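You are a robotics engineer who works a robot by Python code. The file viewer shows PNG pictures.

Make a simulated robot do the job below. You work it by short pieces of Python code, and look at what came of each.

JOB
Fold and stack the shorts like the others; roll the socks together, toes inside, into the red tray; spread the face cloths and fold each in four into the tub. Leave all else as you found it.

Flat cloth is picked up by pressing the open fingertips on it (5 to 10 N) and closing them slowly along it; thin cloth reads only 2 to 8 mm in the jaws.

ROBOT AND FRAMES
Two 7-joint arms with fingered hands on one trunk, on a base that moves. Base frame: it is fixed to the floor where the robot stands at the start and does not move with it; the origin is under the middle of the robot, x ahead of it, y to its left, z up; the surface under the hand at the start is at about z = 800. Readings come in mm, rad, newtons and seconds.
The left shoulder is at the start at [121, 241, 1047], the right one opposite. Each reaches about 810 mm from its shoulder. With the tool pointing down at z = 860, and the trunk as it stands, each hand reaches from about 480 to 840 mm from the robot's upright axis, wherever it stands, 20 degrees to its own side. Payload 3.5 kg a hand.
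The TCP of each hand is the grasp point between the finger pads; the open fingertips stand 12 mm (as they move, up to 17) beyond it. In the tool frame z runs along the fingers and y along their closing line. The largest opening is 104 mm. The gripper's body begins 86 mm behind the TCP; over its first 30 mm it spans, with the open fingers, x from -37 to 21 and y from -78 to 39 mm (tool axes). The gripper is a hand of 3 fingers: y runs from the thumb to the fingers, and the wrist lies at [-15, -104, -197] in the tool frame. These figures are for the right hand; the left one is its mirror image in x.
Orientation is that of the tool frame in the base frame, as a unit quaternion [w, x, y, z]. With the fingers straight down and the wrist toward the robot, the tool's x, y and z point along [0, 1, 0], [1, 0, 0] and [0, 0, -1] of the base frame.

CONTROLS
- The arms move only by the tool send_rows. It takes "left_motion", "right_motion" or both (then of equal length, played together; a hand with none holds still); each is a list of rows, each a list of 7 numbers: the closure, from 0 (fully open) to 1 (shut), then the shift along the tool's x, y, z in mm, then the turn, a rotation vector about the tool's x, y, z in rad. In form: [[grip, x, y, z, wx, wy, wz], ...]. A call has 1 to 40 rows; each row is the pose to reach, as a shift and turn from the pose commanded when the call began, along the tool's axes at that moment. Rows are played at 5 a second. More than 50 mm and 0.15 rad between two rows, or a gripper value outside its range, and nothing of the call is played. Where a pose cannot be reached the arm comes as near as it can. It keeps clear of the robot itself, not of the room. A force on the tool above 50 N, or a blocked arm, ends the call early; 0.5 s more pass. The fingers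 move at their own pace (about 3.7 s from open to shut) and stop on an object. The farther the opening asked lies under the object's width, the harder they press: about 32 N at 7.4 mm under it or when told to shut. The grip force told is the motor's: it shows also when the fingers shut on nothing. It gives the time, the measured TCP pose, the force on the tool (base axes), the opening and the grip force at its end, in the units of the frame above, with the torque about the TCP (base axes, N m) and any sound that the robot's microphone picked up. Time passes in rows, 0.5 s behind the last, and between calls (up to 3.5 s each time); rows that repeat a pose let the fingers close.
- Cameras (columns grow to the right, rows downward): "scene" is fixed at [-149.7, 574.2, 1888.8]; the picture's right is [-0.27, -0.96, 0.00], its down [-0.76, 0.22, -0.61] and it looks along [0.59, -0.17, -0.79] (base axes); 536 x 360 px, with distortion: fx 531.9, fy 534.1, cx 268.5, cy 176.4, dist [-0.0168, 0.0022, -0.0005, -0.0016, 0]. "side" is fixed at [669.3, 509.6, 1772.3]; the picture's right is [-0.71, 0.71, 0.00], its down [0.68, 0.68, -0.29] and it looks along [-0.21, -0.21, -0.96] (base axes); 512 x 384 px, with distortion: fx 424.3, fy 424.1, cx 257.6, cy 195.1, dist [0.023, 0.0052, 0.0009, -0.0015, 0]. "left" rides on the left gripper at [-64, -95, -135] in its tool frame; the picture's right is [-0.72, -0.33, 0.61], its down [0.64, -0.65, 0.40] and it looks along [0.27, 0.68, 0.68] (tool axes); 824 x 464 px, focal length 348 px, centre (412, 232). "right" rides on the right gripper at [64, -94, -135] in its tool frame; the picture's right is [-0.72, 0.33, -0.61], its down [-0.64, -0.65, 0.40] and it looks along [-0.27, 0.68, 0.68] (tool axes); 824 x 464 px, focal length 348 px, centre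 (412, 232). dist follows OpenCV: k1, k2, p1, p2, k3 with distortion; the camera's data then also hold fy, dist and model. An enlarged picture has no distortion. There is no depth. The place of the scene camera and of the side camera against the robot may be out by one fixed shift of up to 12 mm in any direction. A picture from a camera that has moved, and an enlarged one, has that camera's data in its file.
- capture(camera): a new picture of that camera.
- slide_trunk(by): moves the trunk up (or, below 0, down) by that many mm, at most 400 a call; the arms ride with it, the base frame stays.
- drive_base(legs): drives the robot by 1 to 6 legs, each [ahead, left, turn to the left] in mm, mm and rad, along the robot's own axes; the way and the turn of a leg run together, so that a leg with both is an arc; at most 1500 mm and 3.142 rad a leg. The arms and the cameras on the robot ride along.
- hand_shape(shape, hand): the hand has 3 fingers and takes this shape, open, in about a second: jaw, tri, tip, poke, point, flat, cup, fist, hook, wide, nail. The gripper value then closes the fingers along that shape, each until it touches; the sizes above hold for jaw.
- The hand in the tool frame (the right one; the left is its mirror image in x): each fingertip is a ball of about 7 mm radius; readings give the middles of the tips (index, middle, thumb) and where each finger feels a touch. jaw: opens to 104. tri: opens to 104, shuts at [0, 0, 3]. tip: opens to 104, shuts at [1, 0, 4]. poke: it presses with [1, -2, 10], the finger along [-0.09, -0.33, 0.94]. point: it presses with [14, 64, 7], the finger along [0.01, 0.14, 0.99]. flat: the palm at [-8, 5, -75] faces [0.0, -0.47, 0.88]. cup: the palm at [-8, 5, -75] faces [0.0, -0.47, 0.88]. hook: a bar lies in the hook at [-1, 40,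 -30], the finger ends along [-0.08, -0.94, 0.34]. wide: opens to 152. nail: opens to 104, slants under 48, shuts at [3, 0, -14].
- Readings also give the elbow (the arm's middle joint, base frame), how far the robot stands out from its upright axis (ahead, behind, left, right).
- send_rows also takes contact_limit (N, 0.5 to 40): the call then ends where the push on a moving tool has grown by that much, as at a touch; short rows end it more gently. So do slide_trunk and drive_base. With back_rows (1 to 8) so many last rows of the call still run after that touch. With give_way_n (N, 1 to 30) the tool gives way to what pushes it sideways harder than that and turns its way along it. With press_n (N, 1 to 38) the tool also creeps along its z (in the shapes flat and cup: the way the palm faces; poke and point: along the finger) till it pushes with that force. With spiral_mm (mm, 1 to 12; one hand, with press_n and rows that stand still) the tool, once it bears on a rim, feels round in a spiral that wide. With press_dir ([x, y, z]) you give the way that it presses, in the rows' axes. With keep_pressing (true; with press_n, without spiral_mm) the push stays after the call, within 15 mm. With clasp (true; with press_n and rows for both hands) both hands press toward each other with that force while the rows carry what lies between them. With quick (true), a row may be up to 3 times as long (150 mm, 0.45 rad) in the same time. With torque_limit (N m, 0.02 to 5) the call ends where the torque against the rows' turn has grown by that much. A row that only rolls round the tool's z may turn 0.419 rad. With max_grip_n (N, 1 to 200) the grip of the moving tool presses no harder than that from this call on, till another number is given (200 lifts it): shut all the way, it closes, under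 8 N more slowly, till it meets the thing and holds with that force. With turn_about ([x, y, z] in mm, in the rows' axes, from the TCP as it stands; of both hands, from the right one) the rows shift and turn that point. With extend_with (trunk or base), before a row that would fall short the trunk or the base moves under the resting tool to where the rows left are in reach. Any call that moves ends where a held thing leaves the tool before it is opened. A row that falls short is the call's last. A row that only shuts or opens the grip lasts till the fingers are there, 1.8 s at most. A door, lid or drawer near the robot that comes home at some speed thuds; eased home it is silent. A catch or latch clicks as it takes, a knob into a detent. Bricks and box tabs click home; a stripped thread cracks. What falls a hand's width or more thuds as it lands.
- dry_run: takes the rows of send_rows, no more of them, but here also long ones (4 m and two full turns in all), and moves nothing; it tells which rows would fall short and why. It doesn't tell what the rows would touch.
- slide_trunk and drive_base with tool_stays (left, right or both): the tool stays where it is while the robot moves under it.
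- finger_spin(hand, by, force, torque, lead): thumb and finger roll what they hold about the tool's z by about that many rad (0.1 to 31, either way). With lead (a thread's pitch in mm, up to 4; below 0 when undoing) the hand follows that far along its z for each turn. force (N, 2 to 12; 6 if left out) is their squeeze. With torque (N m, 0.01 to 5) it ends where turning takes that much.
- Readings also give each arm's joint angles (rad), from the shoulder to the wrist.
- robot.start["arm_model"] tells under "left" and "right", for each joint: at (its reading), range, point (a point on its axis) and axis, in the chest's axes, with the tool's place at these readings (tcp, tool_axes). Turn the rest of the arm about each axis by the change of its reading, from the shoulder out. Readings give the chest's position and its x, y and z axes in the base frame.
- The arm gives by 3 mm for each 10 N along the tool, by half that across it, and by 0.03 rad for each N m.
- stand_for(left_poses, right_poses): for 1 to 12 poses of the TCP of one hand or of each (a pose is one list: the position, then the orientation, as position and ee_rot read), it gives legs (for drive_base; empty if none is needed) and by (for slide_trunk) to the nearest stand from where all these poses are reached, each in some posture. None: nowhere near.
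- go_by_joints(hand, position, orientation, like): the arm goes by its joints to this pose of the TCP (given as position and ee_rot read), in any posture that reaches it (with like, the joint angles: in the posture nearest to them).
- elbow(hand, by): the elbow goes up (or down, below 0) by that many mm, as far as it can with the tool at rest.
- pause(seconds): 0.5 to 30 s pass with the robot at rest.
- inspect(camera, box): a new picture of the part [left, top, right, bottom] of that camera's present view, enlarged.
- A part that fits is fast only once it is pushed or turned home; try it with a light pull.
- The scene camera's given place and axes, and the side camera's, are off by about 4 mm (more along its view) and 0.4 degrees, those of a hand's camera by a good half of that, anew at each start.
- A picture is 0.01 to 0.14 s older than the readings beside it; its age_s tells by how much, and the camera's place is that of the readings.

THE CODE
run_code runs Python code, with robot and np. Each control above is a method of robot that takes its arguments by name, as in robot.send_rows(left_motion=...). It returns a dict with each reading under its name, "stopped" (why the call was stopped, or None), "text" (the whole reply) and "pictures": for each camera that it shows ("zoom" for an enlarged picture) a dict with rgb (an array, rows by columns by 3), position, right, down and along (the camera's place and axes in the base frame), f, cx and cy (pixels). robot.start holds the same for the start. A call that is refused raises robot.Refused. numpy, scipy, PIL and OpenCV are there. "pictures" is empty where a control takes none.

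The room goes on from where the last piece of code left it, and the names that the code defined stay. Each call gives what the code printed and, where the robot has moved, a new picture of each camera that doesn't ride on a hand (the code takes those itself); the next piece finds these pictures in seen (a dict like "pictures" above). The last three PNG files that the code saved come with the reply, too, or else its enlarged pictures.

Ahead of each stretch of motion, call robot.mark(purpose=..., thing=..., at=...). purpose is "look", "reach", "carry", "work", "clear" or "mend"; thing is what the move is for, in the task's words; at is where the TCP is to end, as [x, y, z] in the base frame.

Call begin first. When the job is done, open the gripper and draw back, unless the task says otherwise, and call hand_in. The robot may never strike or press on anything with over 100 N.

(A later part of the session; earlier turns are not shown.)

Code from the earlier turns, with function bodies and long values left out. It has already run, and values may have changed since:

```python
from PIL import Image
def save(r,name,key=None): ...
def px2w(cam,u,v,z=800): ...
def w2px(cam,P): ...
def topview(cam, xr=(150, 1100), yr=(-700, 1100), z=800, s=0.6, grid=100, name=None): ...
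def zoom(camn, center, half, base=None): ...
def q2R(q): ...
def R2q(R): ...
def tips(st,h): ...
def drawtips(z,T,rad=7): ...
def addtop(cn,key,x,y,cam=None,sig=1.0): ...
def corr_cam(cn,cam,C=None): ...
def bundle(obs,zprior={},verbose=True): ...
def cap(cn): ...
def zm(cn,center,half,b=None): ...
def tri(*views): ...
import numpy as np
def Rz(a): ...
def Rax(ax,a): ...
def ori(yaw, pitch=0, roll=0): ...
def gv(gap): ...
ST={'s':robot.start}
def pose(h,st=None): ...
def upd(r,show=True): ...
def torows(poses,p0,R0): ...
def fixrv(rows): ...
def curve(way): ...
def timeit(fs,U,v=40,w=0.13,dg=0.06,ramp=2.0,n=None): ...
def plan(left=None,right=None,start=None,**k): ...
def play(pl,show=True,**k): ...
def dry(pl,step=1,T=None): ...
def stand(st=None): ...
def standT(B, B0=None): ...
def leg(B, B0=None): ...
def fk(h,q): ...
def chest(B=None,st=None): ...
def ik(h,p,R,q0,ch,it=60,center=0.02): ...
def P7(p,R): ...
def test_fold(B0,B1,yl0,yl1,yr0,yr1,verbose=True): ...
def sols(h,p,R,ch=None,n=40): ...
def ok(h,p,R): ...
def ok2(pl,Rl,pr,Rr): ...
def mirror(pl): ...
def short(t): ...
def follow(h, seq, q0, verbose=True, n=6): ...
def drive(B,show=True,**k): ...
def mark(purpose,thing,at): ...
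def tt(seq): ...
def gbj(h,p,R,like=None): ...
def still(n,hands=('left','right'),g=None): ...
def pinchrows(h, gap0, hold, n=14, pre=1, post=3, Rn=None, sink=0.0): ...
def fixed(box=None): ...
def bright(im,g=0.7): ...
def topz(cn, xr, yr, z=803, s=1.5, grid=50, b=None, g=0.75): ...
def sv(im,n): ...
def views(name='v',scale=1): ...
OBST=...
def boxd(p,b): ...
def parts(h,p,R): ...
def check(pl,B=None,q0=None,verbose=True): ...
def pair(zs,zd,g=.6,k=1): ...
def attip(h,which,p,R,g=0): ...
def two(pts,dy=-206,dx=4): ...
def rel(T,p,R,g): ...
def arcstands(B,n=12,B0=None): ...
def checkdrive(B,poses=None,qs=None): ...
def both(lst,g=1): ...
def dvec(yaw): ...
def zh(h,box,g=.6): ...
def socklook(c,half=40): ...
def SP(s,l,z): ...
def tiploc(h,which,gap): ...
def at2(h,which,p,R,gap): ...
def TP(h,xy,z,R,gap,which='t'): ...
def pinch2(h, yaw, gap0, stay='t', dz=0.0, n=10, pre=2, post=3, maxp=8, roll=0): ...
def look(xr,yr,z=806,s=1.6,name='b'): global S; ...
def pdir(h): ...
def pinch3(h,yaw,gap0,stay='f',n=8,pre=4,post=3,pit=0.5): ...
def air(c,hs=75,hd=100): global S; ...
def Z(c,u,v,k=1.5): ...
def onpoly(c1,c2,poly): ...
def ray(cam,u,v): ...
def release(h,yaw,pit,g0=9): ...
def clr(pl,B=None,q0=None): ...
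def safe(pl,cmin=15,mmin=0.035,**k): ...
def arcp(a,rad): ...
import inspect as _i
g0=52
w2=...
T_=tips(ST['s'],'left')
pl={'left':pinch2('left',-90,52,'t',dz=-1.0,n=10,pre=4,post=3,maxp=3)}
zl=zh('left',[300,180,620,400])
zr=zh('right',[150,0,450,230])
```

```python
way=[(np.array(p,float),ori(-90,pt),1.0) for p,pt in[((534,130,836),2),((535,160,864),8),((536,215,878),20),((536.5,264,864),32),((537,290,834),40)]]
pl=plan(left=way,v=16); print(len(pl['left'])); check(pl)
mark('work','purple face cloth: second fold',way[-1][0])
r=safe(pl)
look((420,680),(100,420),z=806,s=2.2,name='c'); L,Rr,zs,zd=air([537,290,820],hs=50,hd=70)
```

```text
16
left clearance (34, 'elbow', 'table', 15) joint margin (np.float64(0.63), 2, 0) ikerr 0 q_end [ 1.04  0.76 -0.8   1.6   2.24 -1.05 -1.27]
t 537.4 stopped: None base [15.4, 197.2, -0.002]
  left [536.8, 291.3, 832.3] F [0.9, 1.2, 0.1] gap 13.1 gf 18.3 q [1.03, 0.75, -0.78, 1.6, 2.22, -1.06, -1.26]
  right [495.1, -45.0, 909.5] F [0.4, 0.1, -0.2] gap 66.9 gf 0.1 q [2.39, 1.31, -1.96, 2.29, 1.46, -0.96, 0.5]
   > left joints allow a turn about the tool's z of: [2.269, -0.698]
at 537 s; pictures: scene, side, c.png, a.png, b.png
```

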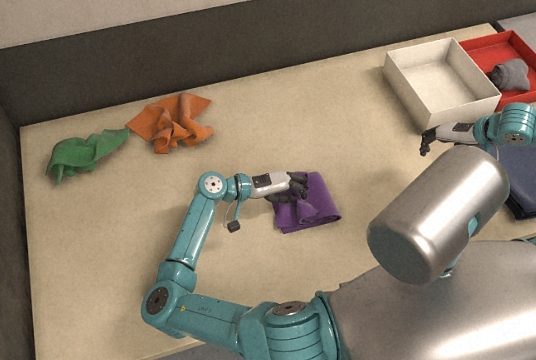

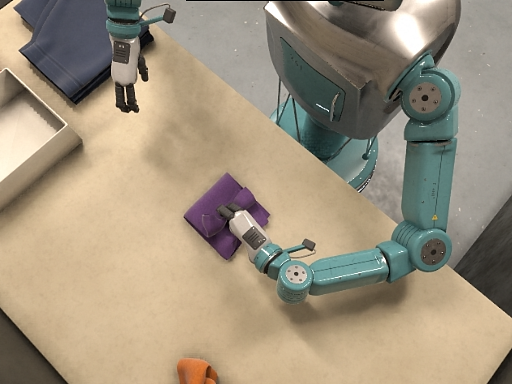

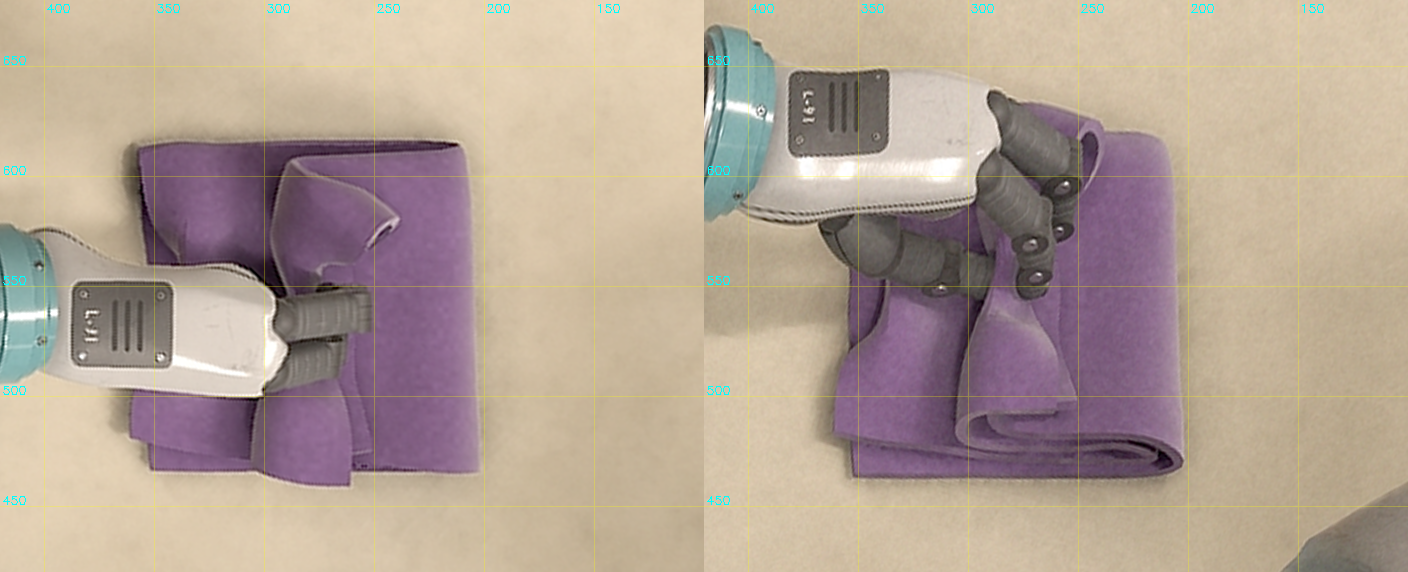

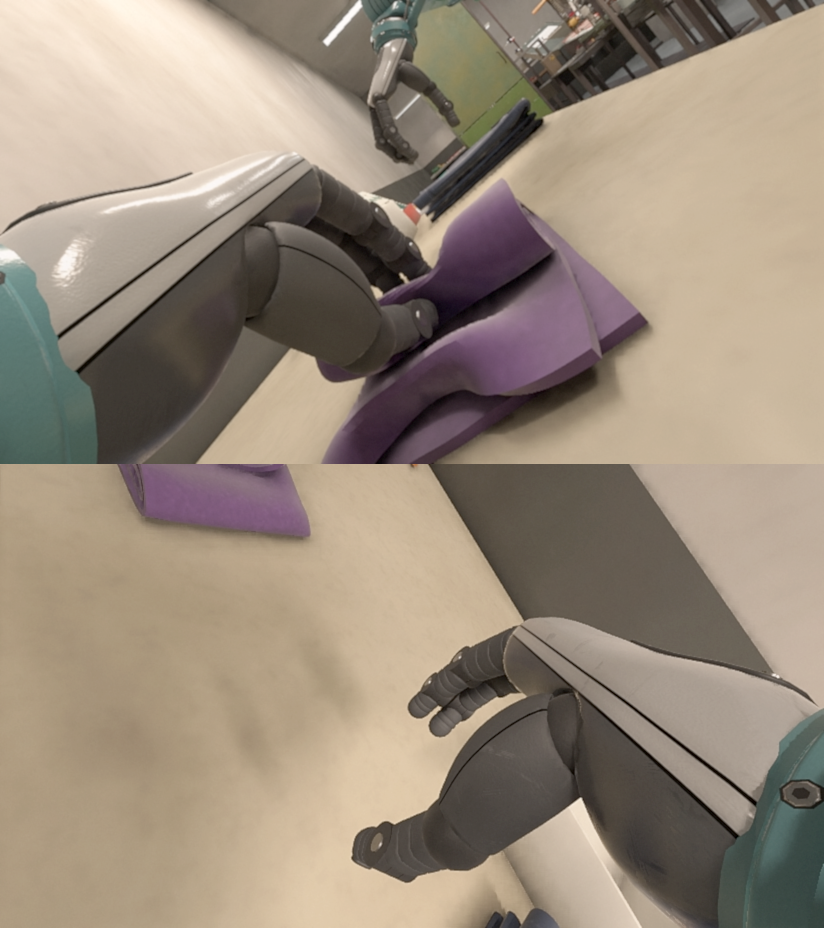

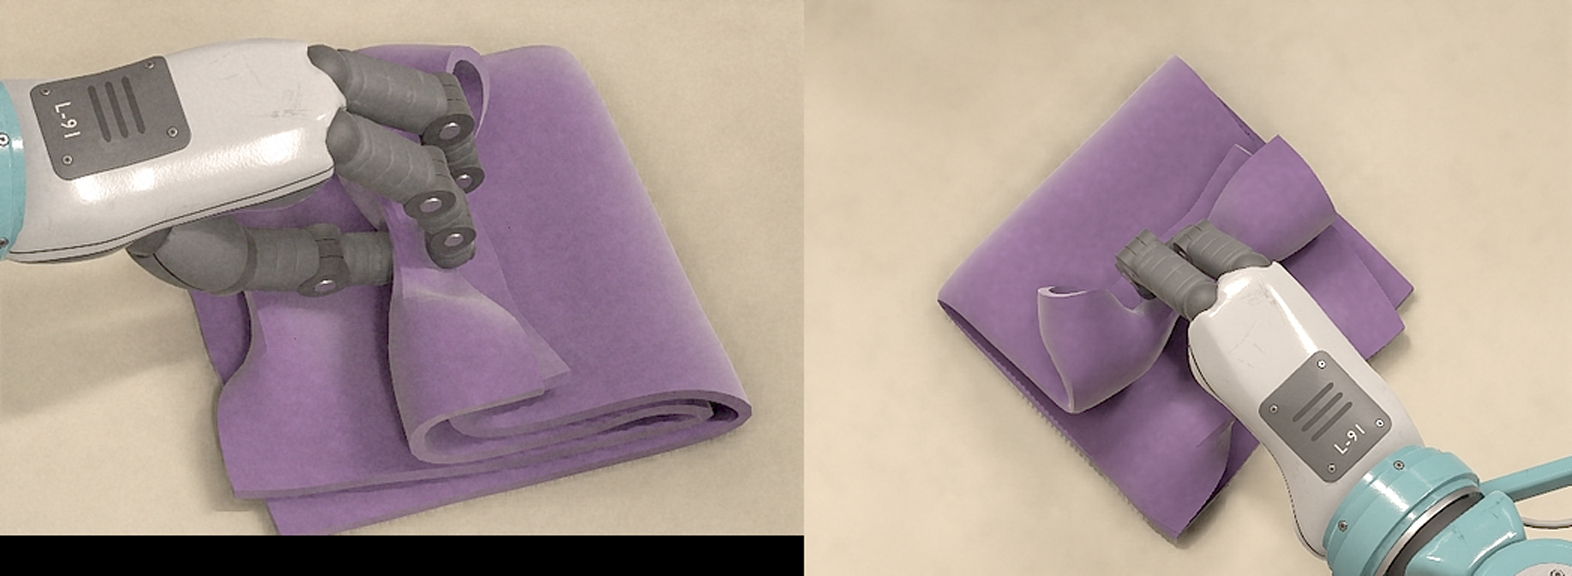

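```python
p,R=pose('left'); t=p+R@tiploc('left','t',13); print(t, tips(ST['s'],'left').round(1))
pl={'left':[at2('left','t',t+[0,b,z],ori(-90,pt),g) for g,b,z,pt in[(20,0,0,40),(28,1,0,40),(36,3,0,39),(44,5,0,38),(52,7,0,36),(60,8,0,34)]]}
mark('work','purple face cloth: let the end spring out',pl['left'][-1][0])
r=safe(pl)
look((420,680),(100,420),z=806,s=2.2,name='c'); L,Rr,zs,zd=air([537,290,820],hs=50,hd=70)
```

```text
[536.78614758 300.10403048 821.76487516] [[529.4 279.4 837. ]
 [547.2 277.1 839.8]
 [537.8 296.9 828.3]]
t 539.2 stopped: None base [15.4, 197.2, -0.002]
  left [537.3, 279.2, 844.3] F [0.9, 1.7, -1.0] gap 55.4 gf 0.0 q [1.14, 0.76, -0.88, 1.66, 2.13, -1.01, -1.12]
  right [495.1, -44.9, 909.5] F [0.4, 0.0, -0.2] gap 66.9 gf 0.1 q [2.39, 1.31, -1.96, 2.29, 1.46, -0.96, 0.5]
   > left joints allow a turn about the tool's z of: [2.269, -0.524]
at 539 s; pictures: scene, side, c.png, a.png, b.png
```

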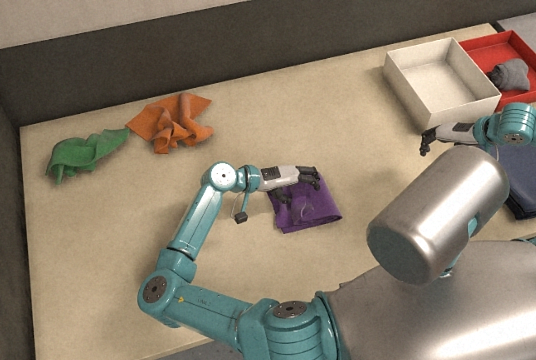

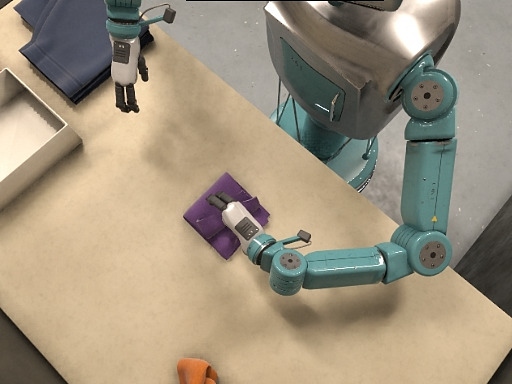

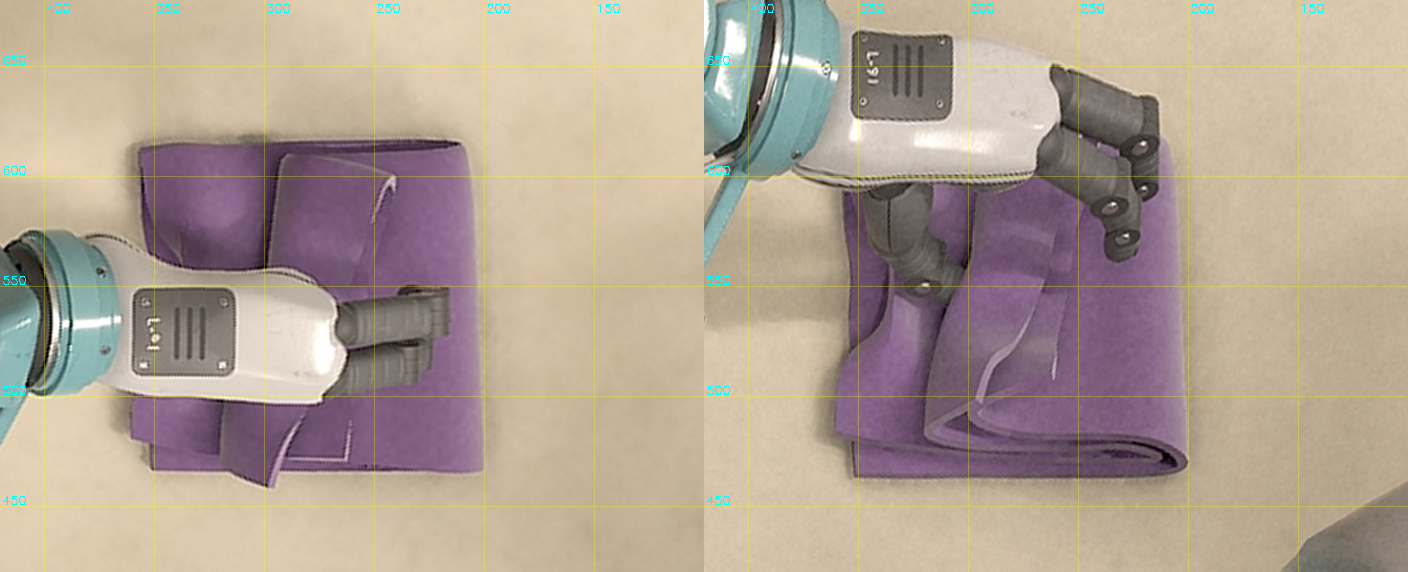

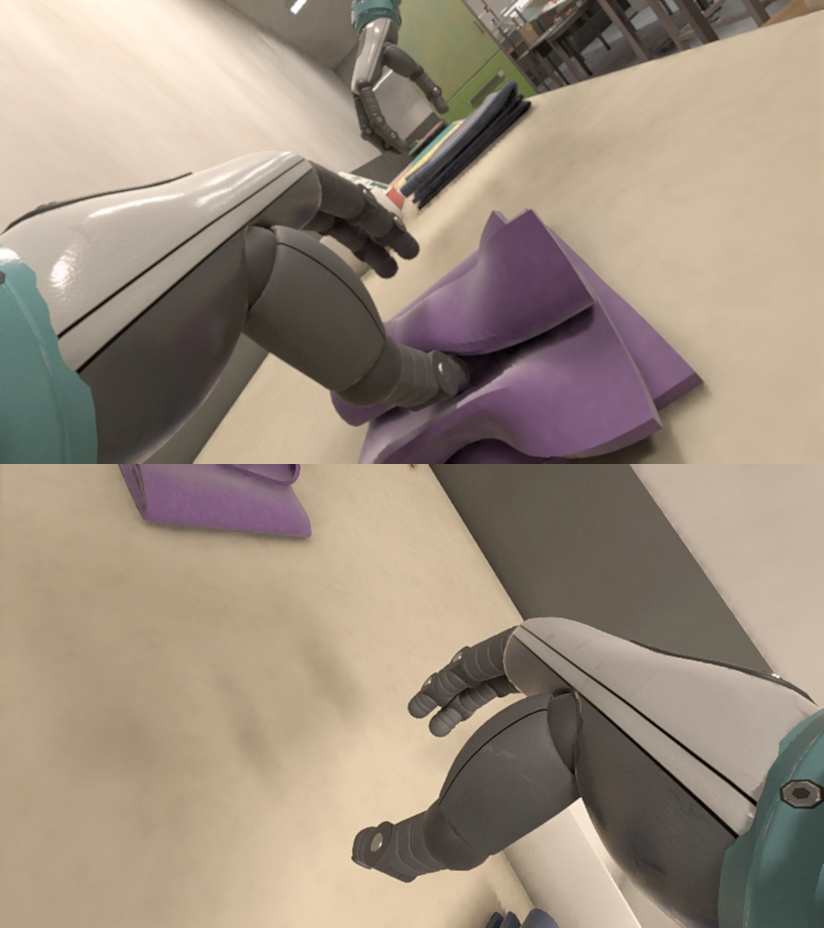

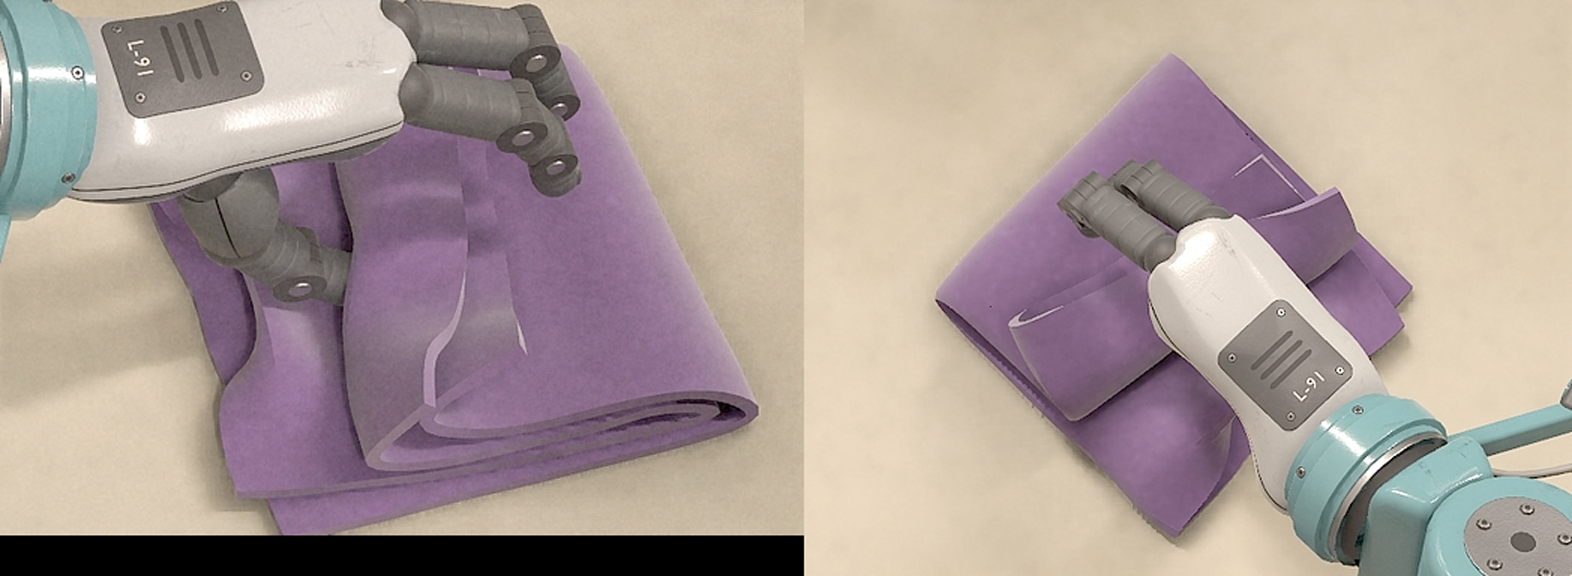

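```python
way=[TP('left',(538,238),845,ori(-90,12),68,'f'),TP('left',(538,238),823,ori(-90,-6),70,'f'),TP('left',(538,252),818.5,ori(-90,-9),70,'f'),TP('left',(538,300),818.5,ori(-90,-9),70,'f'),TP('left',(538,342),819,ori(-90,-8),70,'f')]
pl=plan(left=way,v=11); print(len(pl['left'])); 
for p,R,g in pl['left']: print((p+R@tiploc('left','t',68)).round(0),(p+R@tiploc('left','f',68)).round(0))
mark('work','purple face cloth: stroke the end flat',way[-1][0])
r=safe(pl)
look((420,680),(100,420),z=806,s=2.2,name='c'); L,Rr,zs,zd=air([537,290,820],hs=50,hd=70)
```

```text
17
[537. 313. 820.] [539. 243. 863.]
[537. 315. 823.] [539. 241. 859.]
[536. 317. 826.] [538. 239. 852.]
[536. 318. 829.] [538. 238. 845.]
[536. 320. 830.] [538. 238. 836.]
[536. 320. 831.] [538. 238. 826.]
[536. 326. 832.] [538. 245. 820.]
[536. 337. 832.] [538. 256. 819.]
[536. 348. 832.] [538. 267. 819.]
[536. 359. 832.] [538. 278. 819.]
[536. 370. 832.] [538. 289. 819.]
[536. 381. 832.] [538. 300. 819.]
[536. 391. 832.] [538. 310. 819.]
[536. 402. 832.] [538. 321. 819.]
[536. 413. 832.] [538. 332. 819.]
[536. 421. 831.] [538. 340. 819.]
[536. 424. 831.] [538. 343. 819.]
t 543.1 stopped: None base [15.4, 197.2, -0.002]
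  left [535.9, 382.5, 830.1] F [-0.4, -1.1, 3.8] gap 69.5 gf 0.1 q [1.53, 0.84, -1.18, 1.73, 1.72, -1.38, -0.73]
  right [494.9, -45.2, 909.5] F [0.2, -0.1, 0.1] gap 66.9 gf 0.2 q [2.39, 1.31, -1.96, 2.29, 1.46, -0.96, 0.5]
   > left joints allow a turn about the tool's z of: [2.443, -3.316]
at 543 s; pictures: scene, side, c.png, a.png, b.png
```

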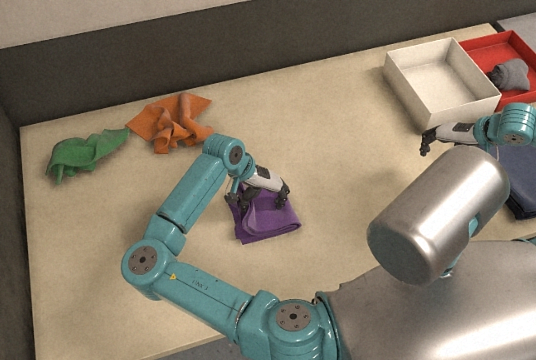

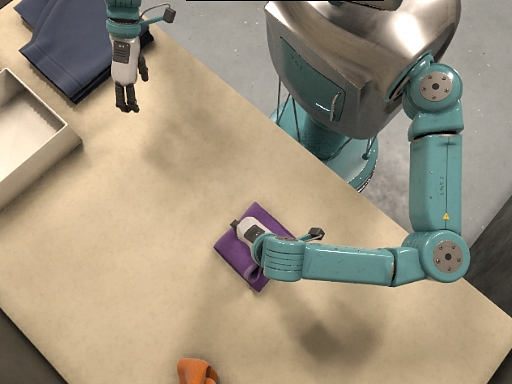

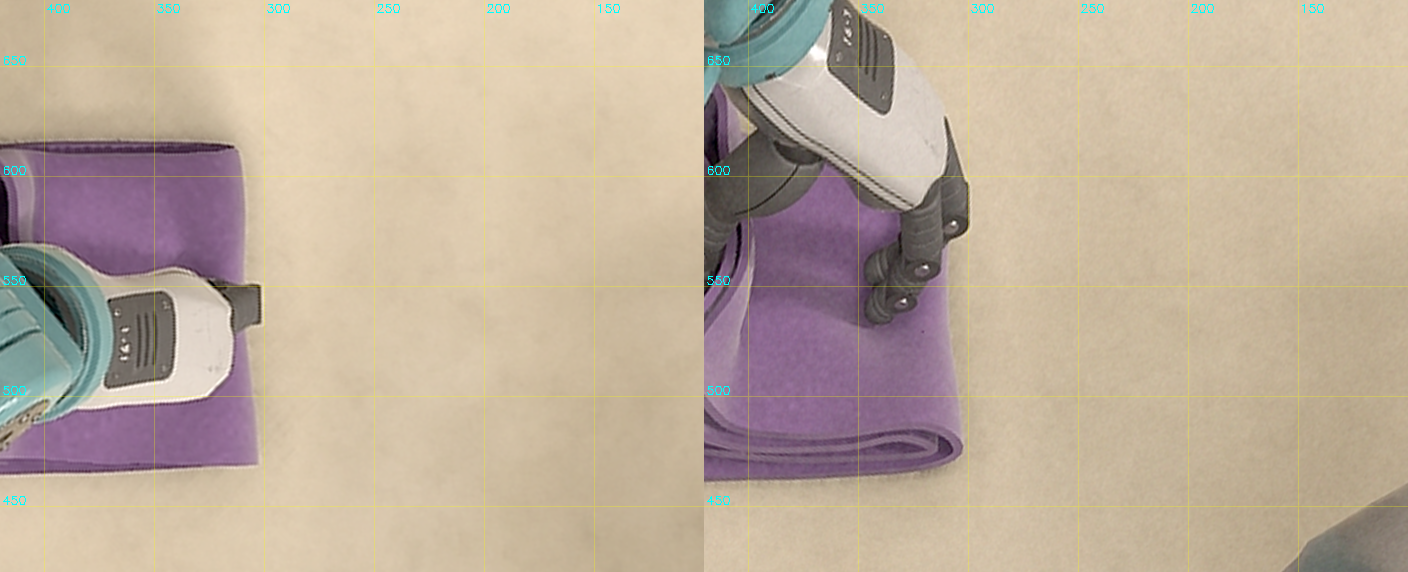

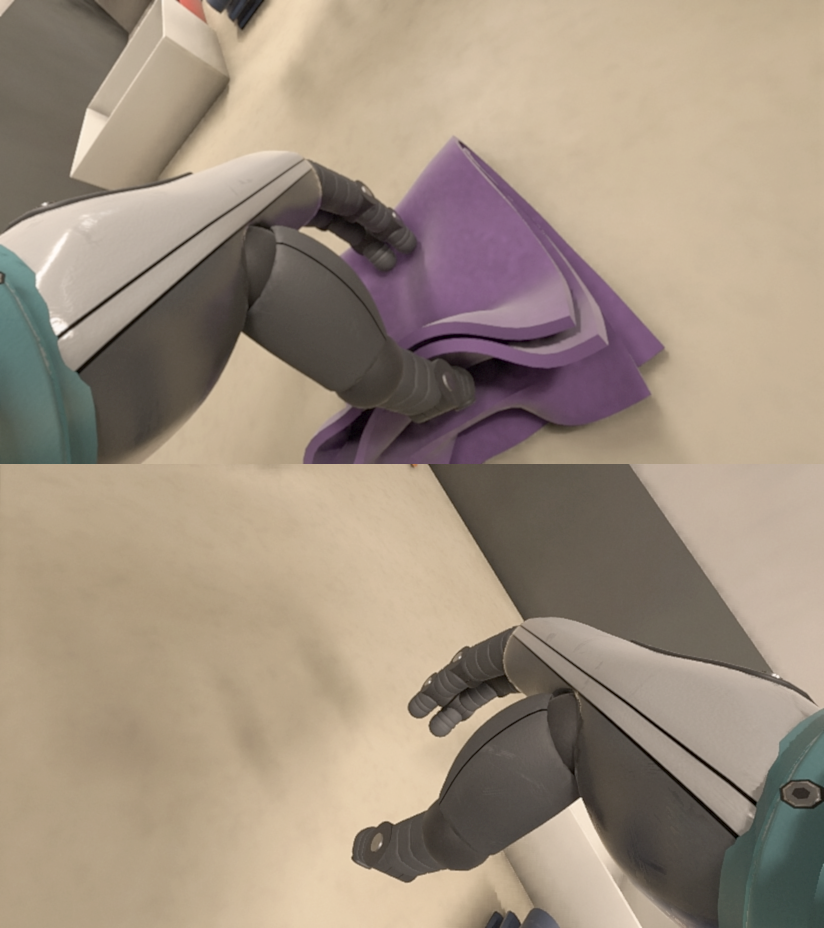

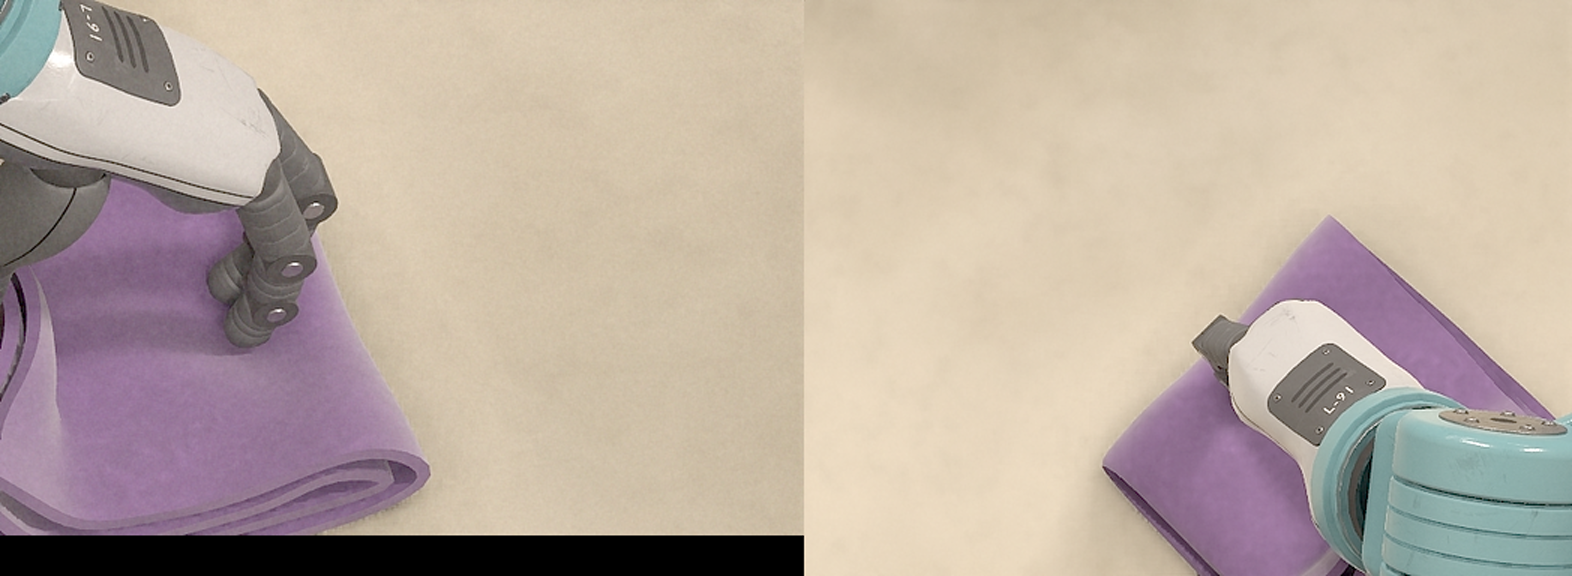

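```python
way=[TP('left',(538,343),828,ori(-90,-8),70,'f'),TP('left',(538,372),839,ori(-90,-8),70,'f'),TP('left',(538,405),839,ori(-90,-8),70,'f'),TP('left',(538,428),833,ori(-90,-7),70,'f'),TP('left',(538,436),826,ori(-90,-6),70,'f'),TP('left',(538,436),819,ori(-90,-6),70,'f')]
pl=plan(left=way,v=12); print(len(pl['left'])); 
mark('work','purple face cloth: lay the flap over',way[-1][0])
r=safe(pl)
look((420,680),(220,540),z=806,s=2.2,name='c'); L,Rr,zs,zd=air([537,400,820],hs=50,hd=70)
```

```text
12
t 546.0 stopped: None base [15.4, 197.2, -0.002]
  left [537.2, 477.0, 828.7] F [0.8, 0.0, 7.5] gap 69.7 gf 0.0 q [1.49, 1.03, -1.12, 1.63, 1.87, -1.42, -1.03]
  right [494.8, -45.2, 909.4] F [0.3, 0.0, 0.0] gap 66.9 gf 0.0 q [2.39, 1.31, -1.96, 2.29, 1.46, -0.96, 0.5]
   > left joints allow a turn about the tool's z of: [2.269, -3.491]
at 546 s; pictures: scene, side, c.png, a.png, b.png
```

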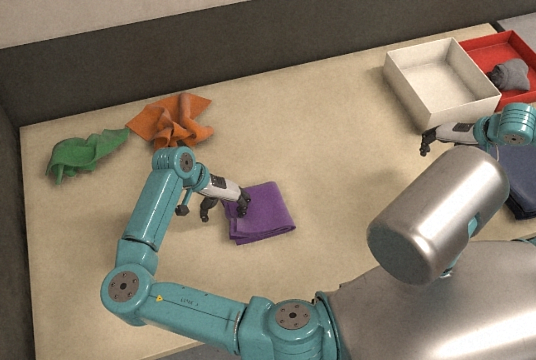

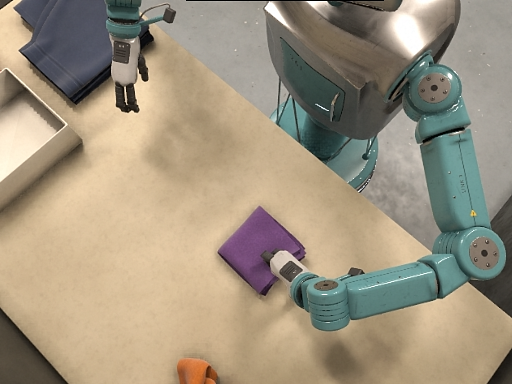

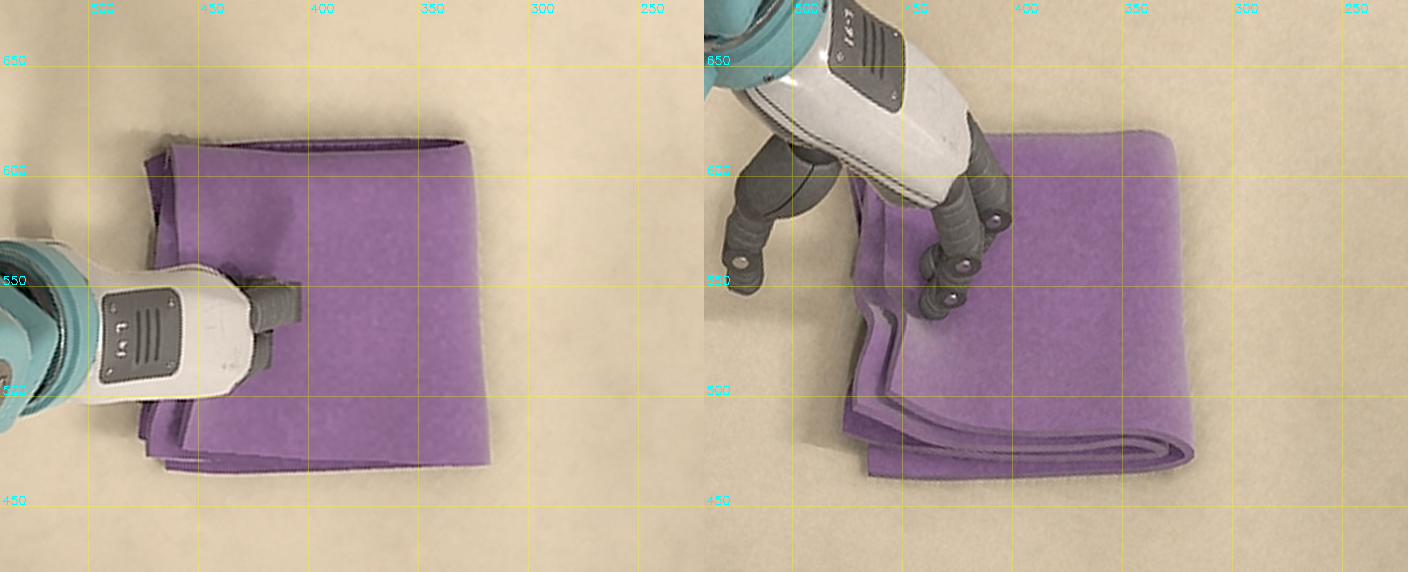

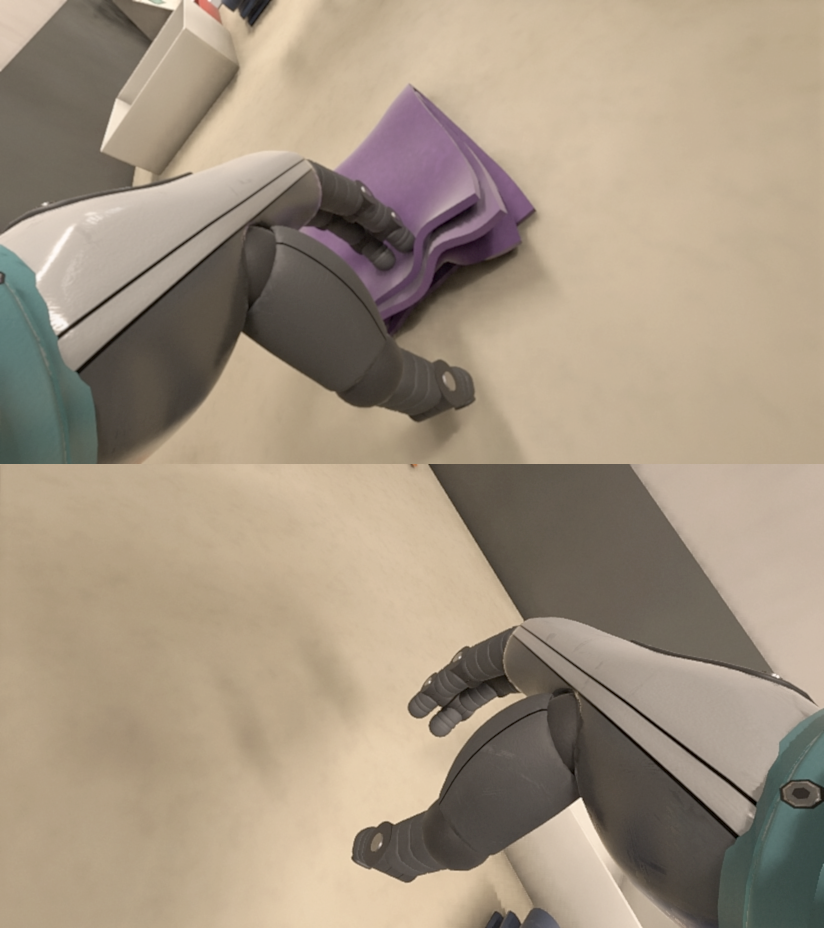

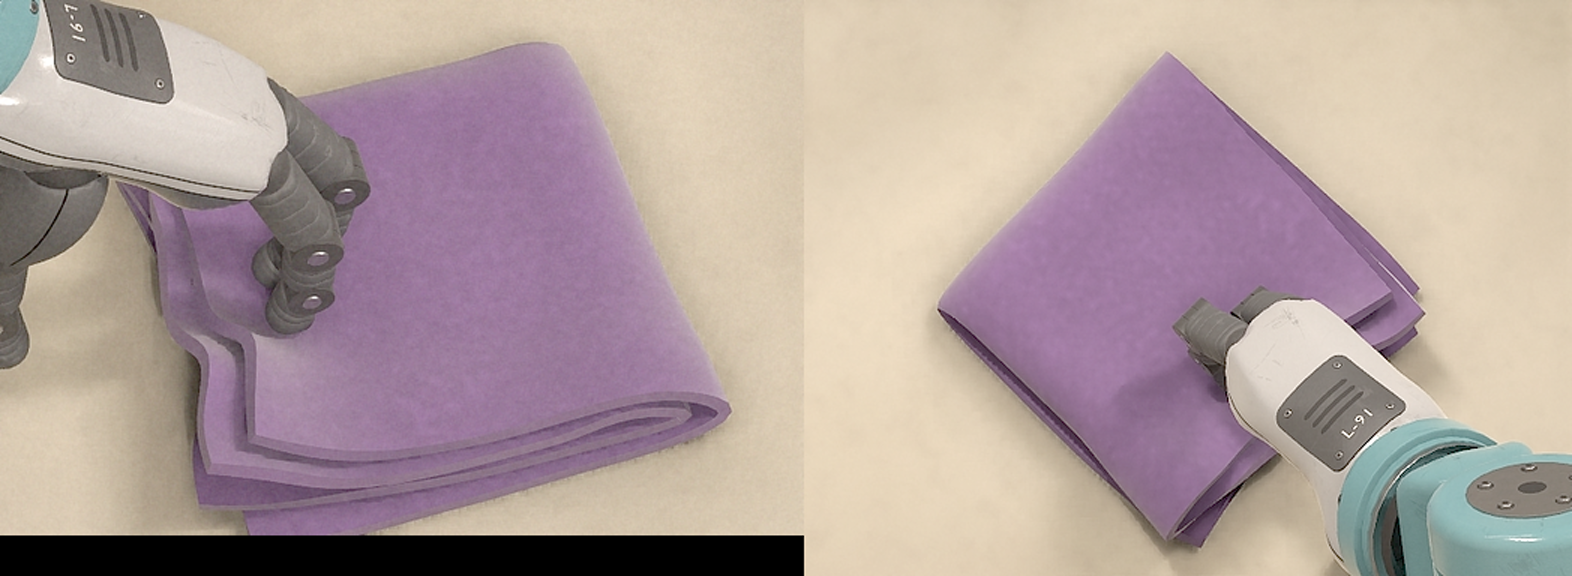

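```python
print(OBST)
for B in [(22,-20,-33),(24,-60,-30),(26,-100,-25),(26,-100,-18),(30,-150,-15)]:
    print(B); 
    try: checkdrive(B)
    except Exception as e: print('cd',e)
    pl={'left':[(np.array([780,-211,z]),ori(2.7,0),gv(g)) for z,g in[(960,20),(930,20),(900,20),(860,20),(825,20),(822,84)]]}
    check(pl,B=B,q0={'left':[1.0,0.5,-0.6,1.2,1.0,-0.5,0.3]})
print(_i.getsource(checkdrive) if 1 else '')
```

```text
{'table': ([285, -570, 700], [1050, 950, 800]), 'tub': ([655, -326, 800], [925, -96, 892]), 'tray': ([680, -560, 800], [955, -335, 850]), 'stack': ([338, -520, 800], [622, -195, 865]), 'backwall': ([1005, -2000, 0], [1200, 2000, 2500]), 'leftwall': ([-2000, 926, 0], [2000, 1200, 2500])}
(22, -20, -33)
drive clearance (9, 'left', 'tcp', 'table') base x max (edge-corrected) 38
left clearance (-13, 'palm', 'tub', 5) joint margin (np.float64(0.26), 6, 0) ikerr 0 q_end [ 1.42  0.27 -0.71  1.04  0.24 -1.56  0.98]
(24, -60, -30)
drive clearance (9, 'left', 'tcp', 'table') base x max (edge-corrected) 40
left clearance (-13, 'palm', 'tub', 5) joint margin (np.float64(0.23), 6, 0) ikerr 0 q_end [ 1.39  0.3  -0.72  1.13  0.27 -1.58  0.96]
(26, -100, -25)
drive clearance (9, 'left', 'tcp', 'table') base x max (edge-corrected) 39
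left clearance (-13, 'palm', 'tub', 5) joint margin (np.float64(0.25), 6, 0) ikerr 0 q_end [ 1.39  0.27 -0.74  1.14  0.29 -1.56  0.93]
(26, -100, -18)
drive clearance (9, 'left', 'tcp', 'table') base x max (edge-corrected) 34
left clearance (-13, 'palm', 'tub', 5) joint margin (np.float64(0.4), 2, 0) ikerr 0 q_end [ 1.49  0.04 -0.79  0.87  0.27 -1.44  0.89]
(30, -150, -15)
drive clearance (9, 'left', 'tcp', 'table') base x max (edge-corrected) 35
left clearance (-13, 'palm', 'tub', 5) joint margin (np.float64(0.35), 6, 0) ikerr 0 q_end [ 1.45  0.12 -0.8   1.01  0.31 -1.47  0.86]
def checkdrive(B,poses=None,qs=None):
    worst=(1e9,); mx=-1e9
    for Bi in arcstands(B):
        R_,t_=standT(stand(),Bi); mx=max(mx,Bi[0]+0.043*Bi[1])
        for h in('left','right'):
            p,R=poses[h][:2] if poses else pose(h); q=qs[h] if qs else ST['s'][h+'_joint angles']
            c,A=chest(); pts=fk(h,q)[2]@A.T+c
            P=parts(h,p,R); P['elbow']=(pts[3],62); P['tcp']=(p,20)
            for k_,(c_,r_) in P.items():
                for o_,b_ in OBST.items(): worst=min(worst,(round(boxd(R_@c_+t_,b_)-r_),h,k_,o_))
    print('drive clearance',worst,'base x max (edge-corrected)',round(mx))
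at 546 s; pictures: none, as the robot has not moved
```

```python
Rg=ori(-89,0.5)
way=[(np.array([538,472,846.]),ori(-90,-4),gv(74)),(np.array([541,420,852.]),ori(-89,0),gv(84)),(np.array([542,397,842.]),Rg,gv(84)),(np.array([542,396,829.]),Rg,gv(84))]
pl=plan(left=way); mark('reach','purple face cloth: pinch the folded packet',[542,396,822]); r=safe(pl,show=False)
print(tips(ST['s'],'left').round(1), ST['s']['left_ft_force'])
L=cap('left'); sv(bright(L['rgb']),'a.png'); look((420,680),(240,560),z=812,s=2.2,name='c')
```

```text
[[535.5 348.5 820.3]
 [552.7 349.1 820.5]
 [539.3 438.2 821.9]] [0.2, 0.2, 3.7]
at 548 s; pictures: scene, side, a.png, c.png
```

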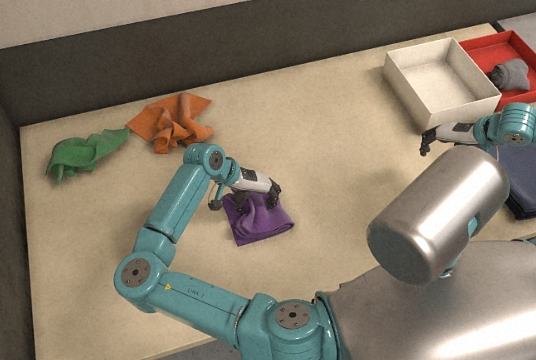

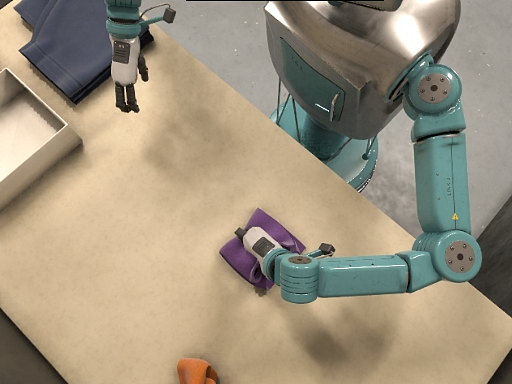

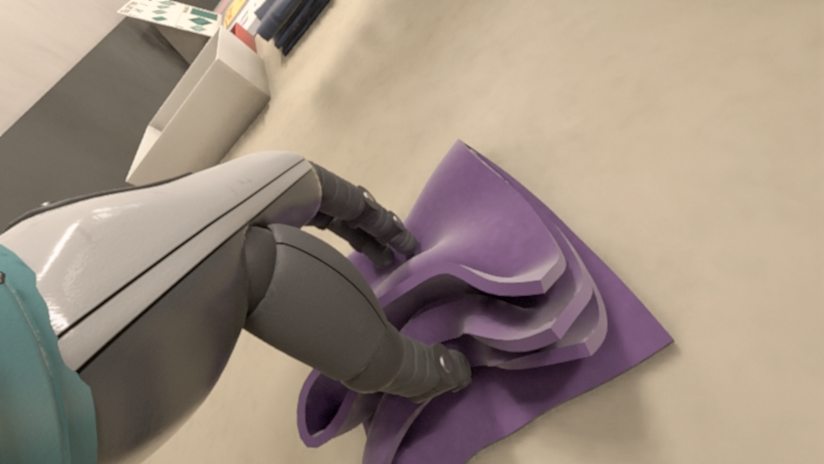

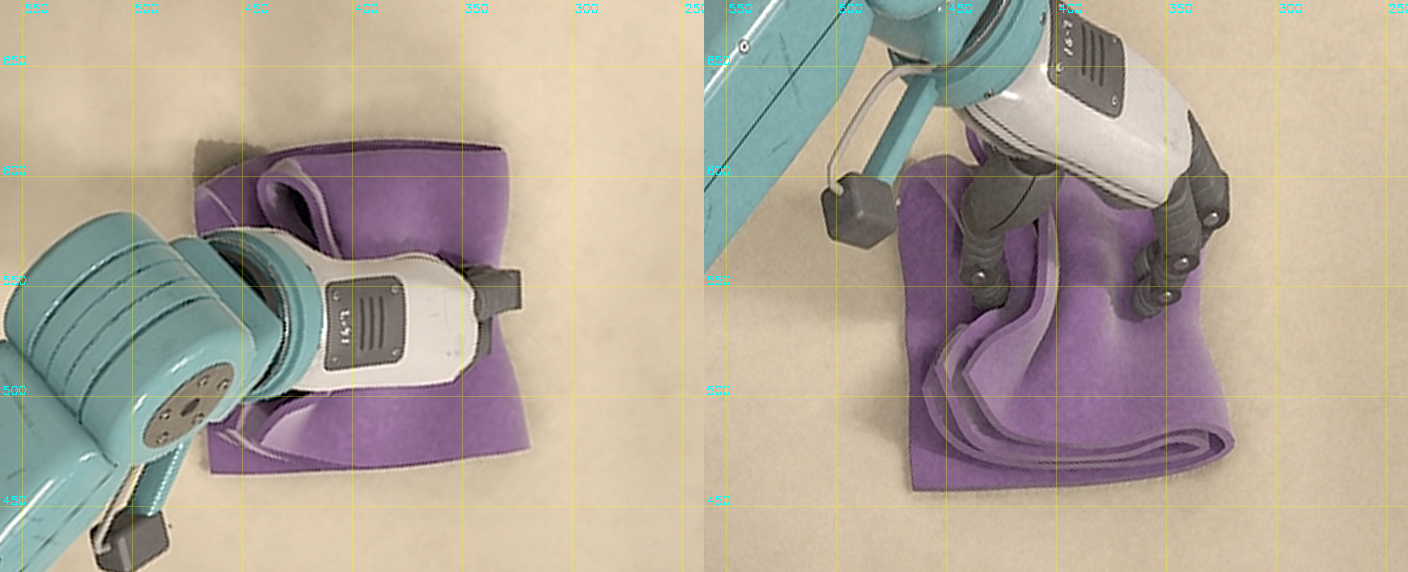

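```python
print(ST['s']['text']); L,Rr,zs,zd=air([540,410,820],hs=42,hd=60); print(pose('left')[0])
```

```text
time: 547.7
left_position: [541.0, 396.3, 825.5]
left_ee_rot: [-0.003, 1.0, 0.008, 0.0]
left_ft_force: [0.2, 0.2, 3.7]
left_moment: [-0.27, 0.03, 0.02]
left_finger_gap: 83.5
left_grip_force: 14.6
left_shape: jaw
left_fingertips: [[-6.3, 47.7, 4.9], [10.9, 47.4, 4.7], [-1.0, -41.9, 3.9]]
left_joint angles: [1.477, 0.913, -1.14, 1.689, 1.84, -1.295, -0.871]
left_elbow: [328.0, 660.0, 987.0]
right_position: [494.9, -45.2, 909.6]
right_ee_rot: [0.007, 0.486, 0.874, 0.016]
right_ft_force: [0.2, -0.3, 0.1]
right_moment: [0.0, 0.02, 0.03]
right_finger_gap: 66.9
right_grip_force: 0.1
right_shape: jaw
right_fingertips: [[6.7, 40.6, 3.4], [-11.0, 40.9, 4.9], [0.2, -41.2, 3.1]]
right_joint angles: [2.388, 1.307, -1.96, 2.29, 1.457, -0.962, 0.496]
right_elbow: [225.0, -328.0, 1095.0]
left joints allow a turn about the tool's z of: [2.443, -3.316]
trunk travel left (down, up): [-151.0, 603.0]
robot x, y, heading: [15.4, 197.2, -0.002]
stands out: [590.0, 240.0, 540.0, 590.0]
chest position: [111.8, 197.0, 1056.6]
chest axes: [[0.9608, -0.0027, -0.2771], [0.0028, 1.0, 0.0002], [0.2771, -0.001, 0.9609]]
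[541.  396.3 825.5]
at 548 s; pictures: a.png, b.png
```

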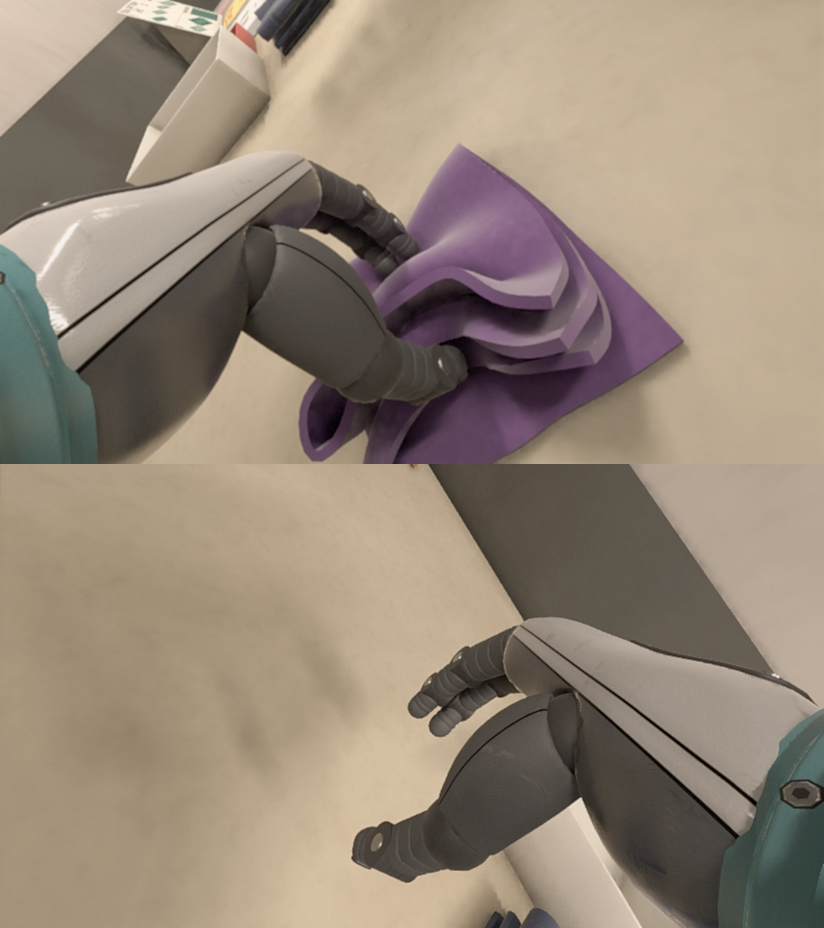

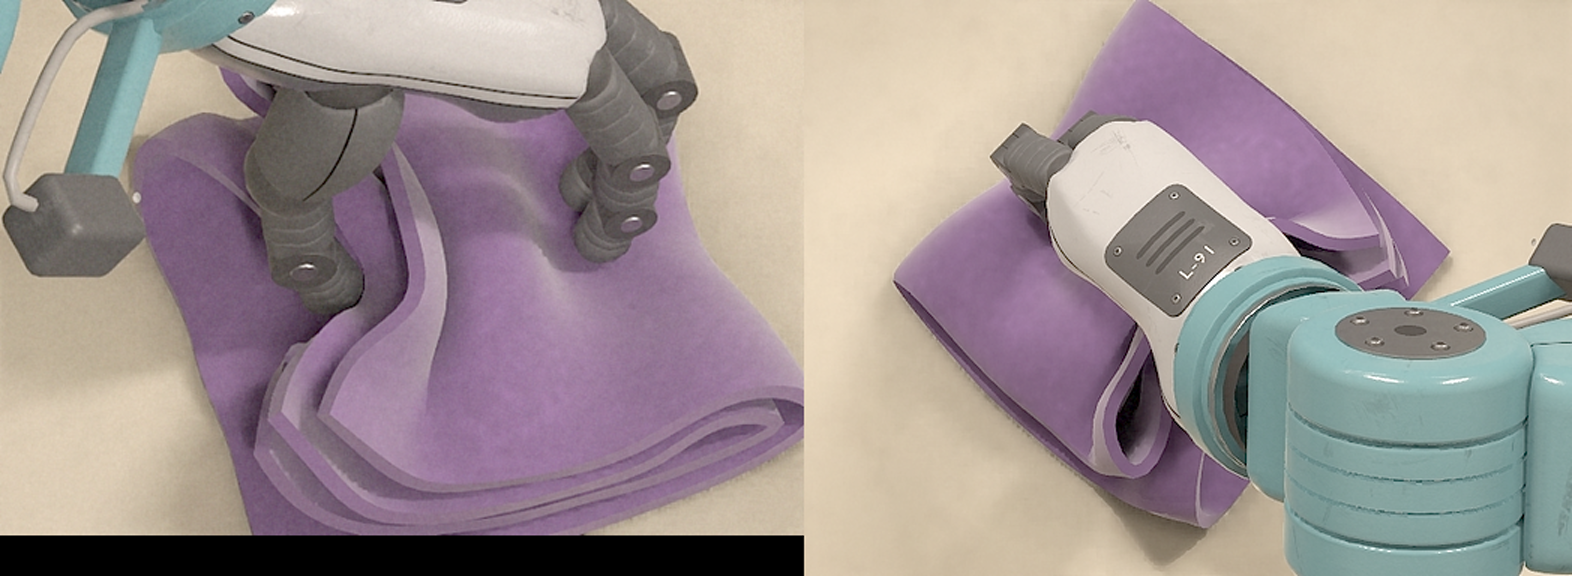

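```python
zl=zh('left',[340,250,600,440]); zs=zm('scene',[540,435,825],16); 
sv(np.hstack([np.array(Image.fromarray(bright(zl['rgb'],.55)).resize((900,660))),np.array(Image.fromarray(bright(zs['rgb'],.6)).resize((900,660)))]),'b.png')
```

```text
at 548 s; pictures: b.png
```

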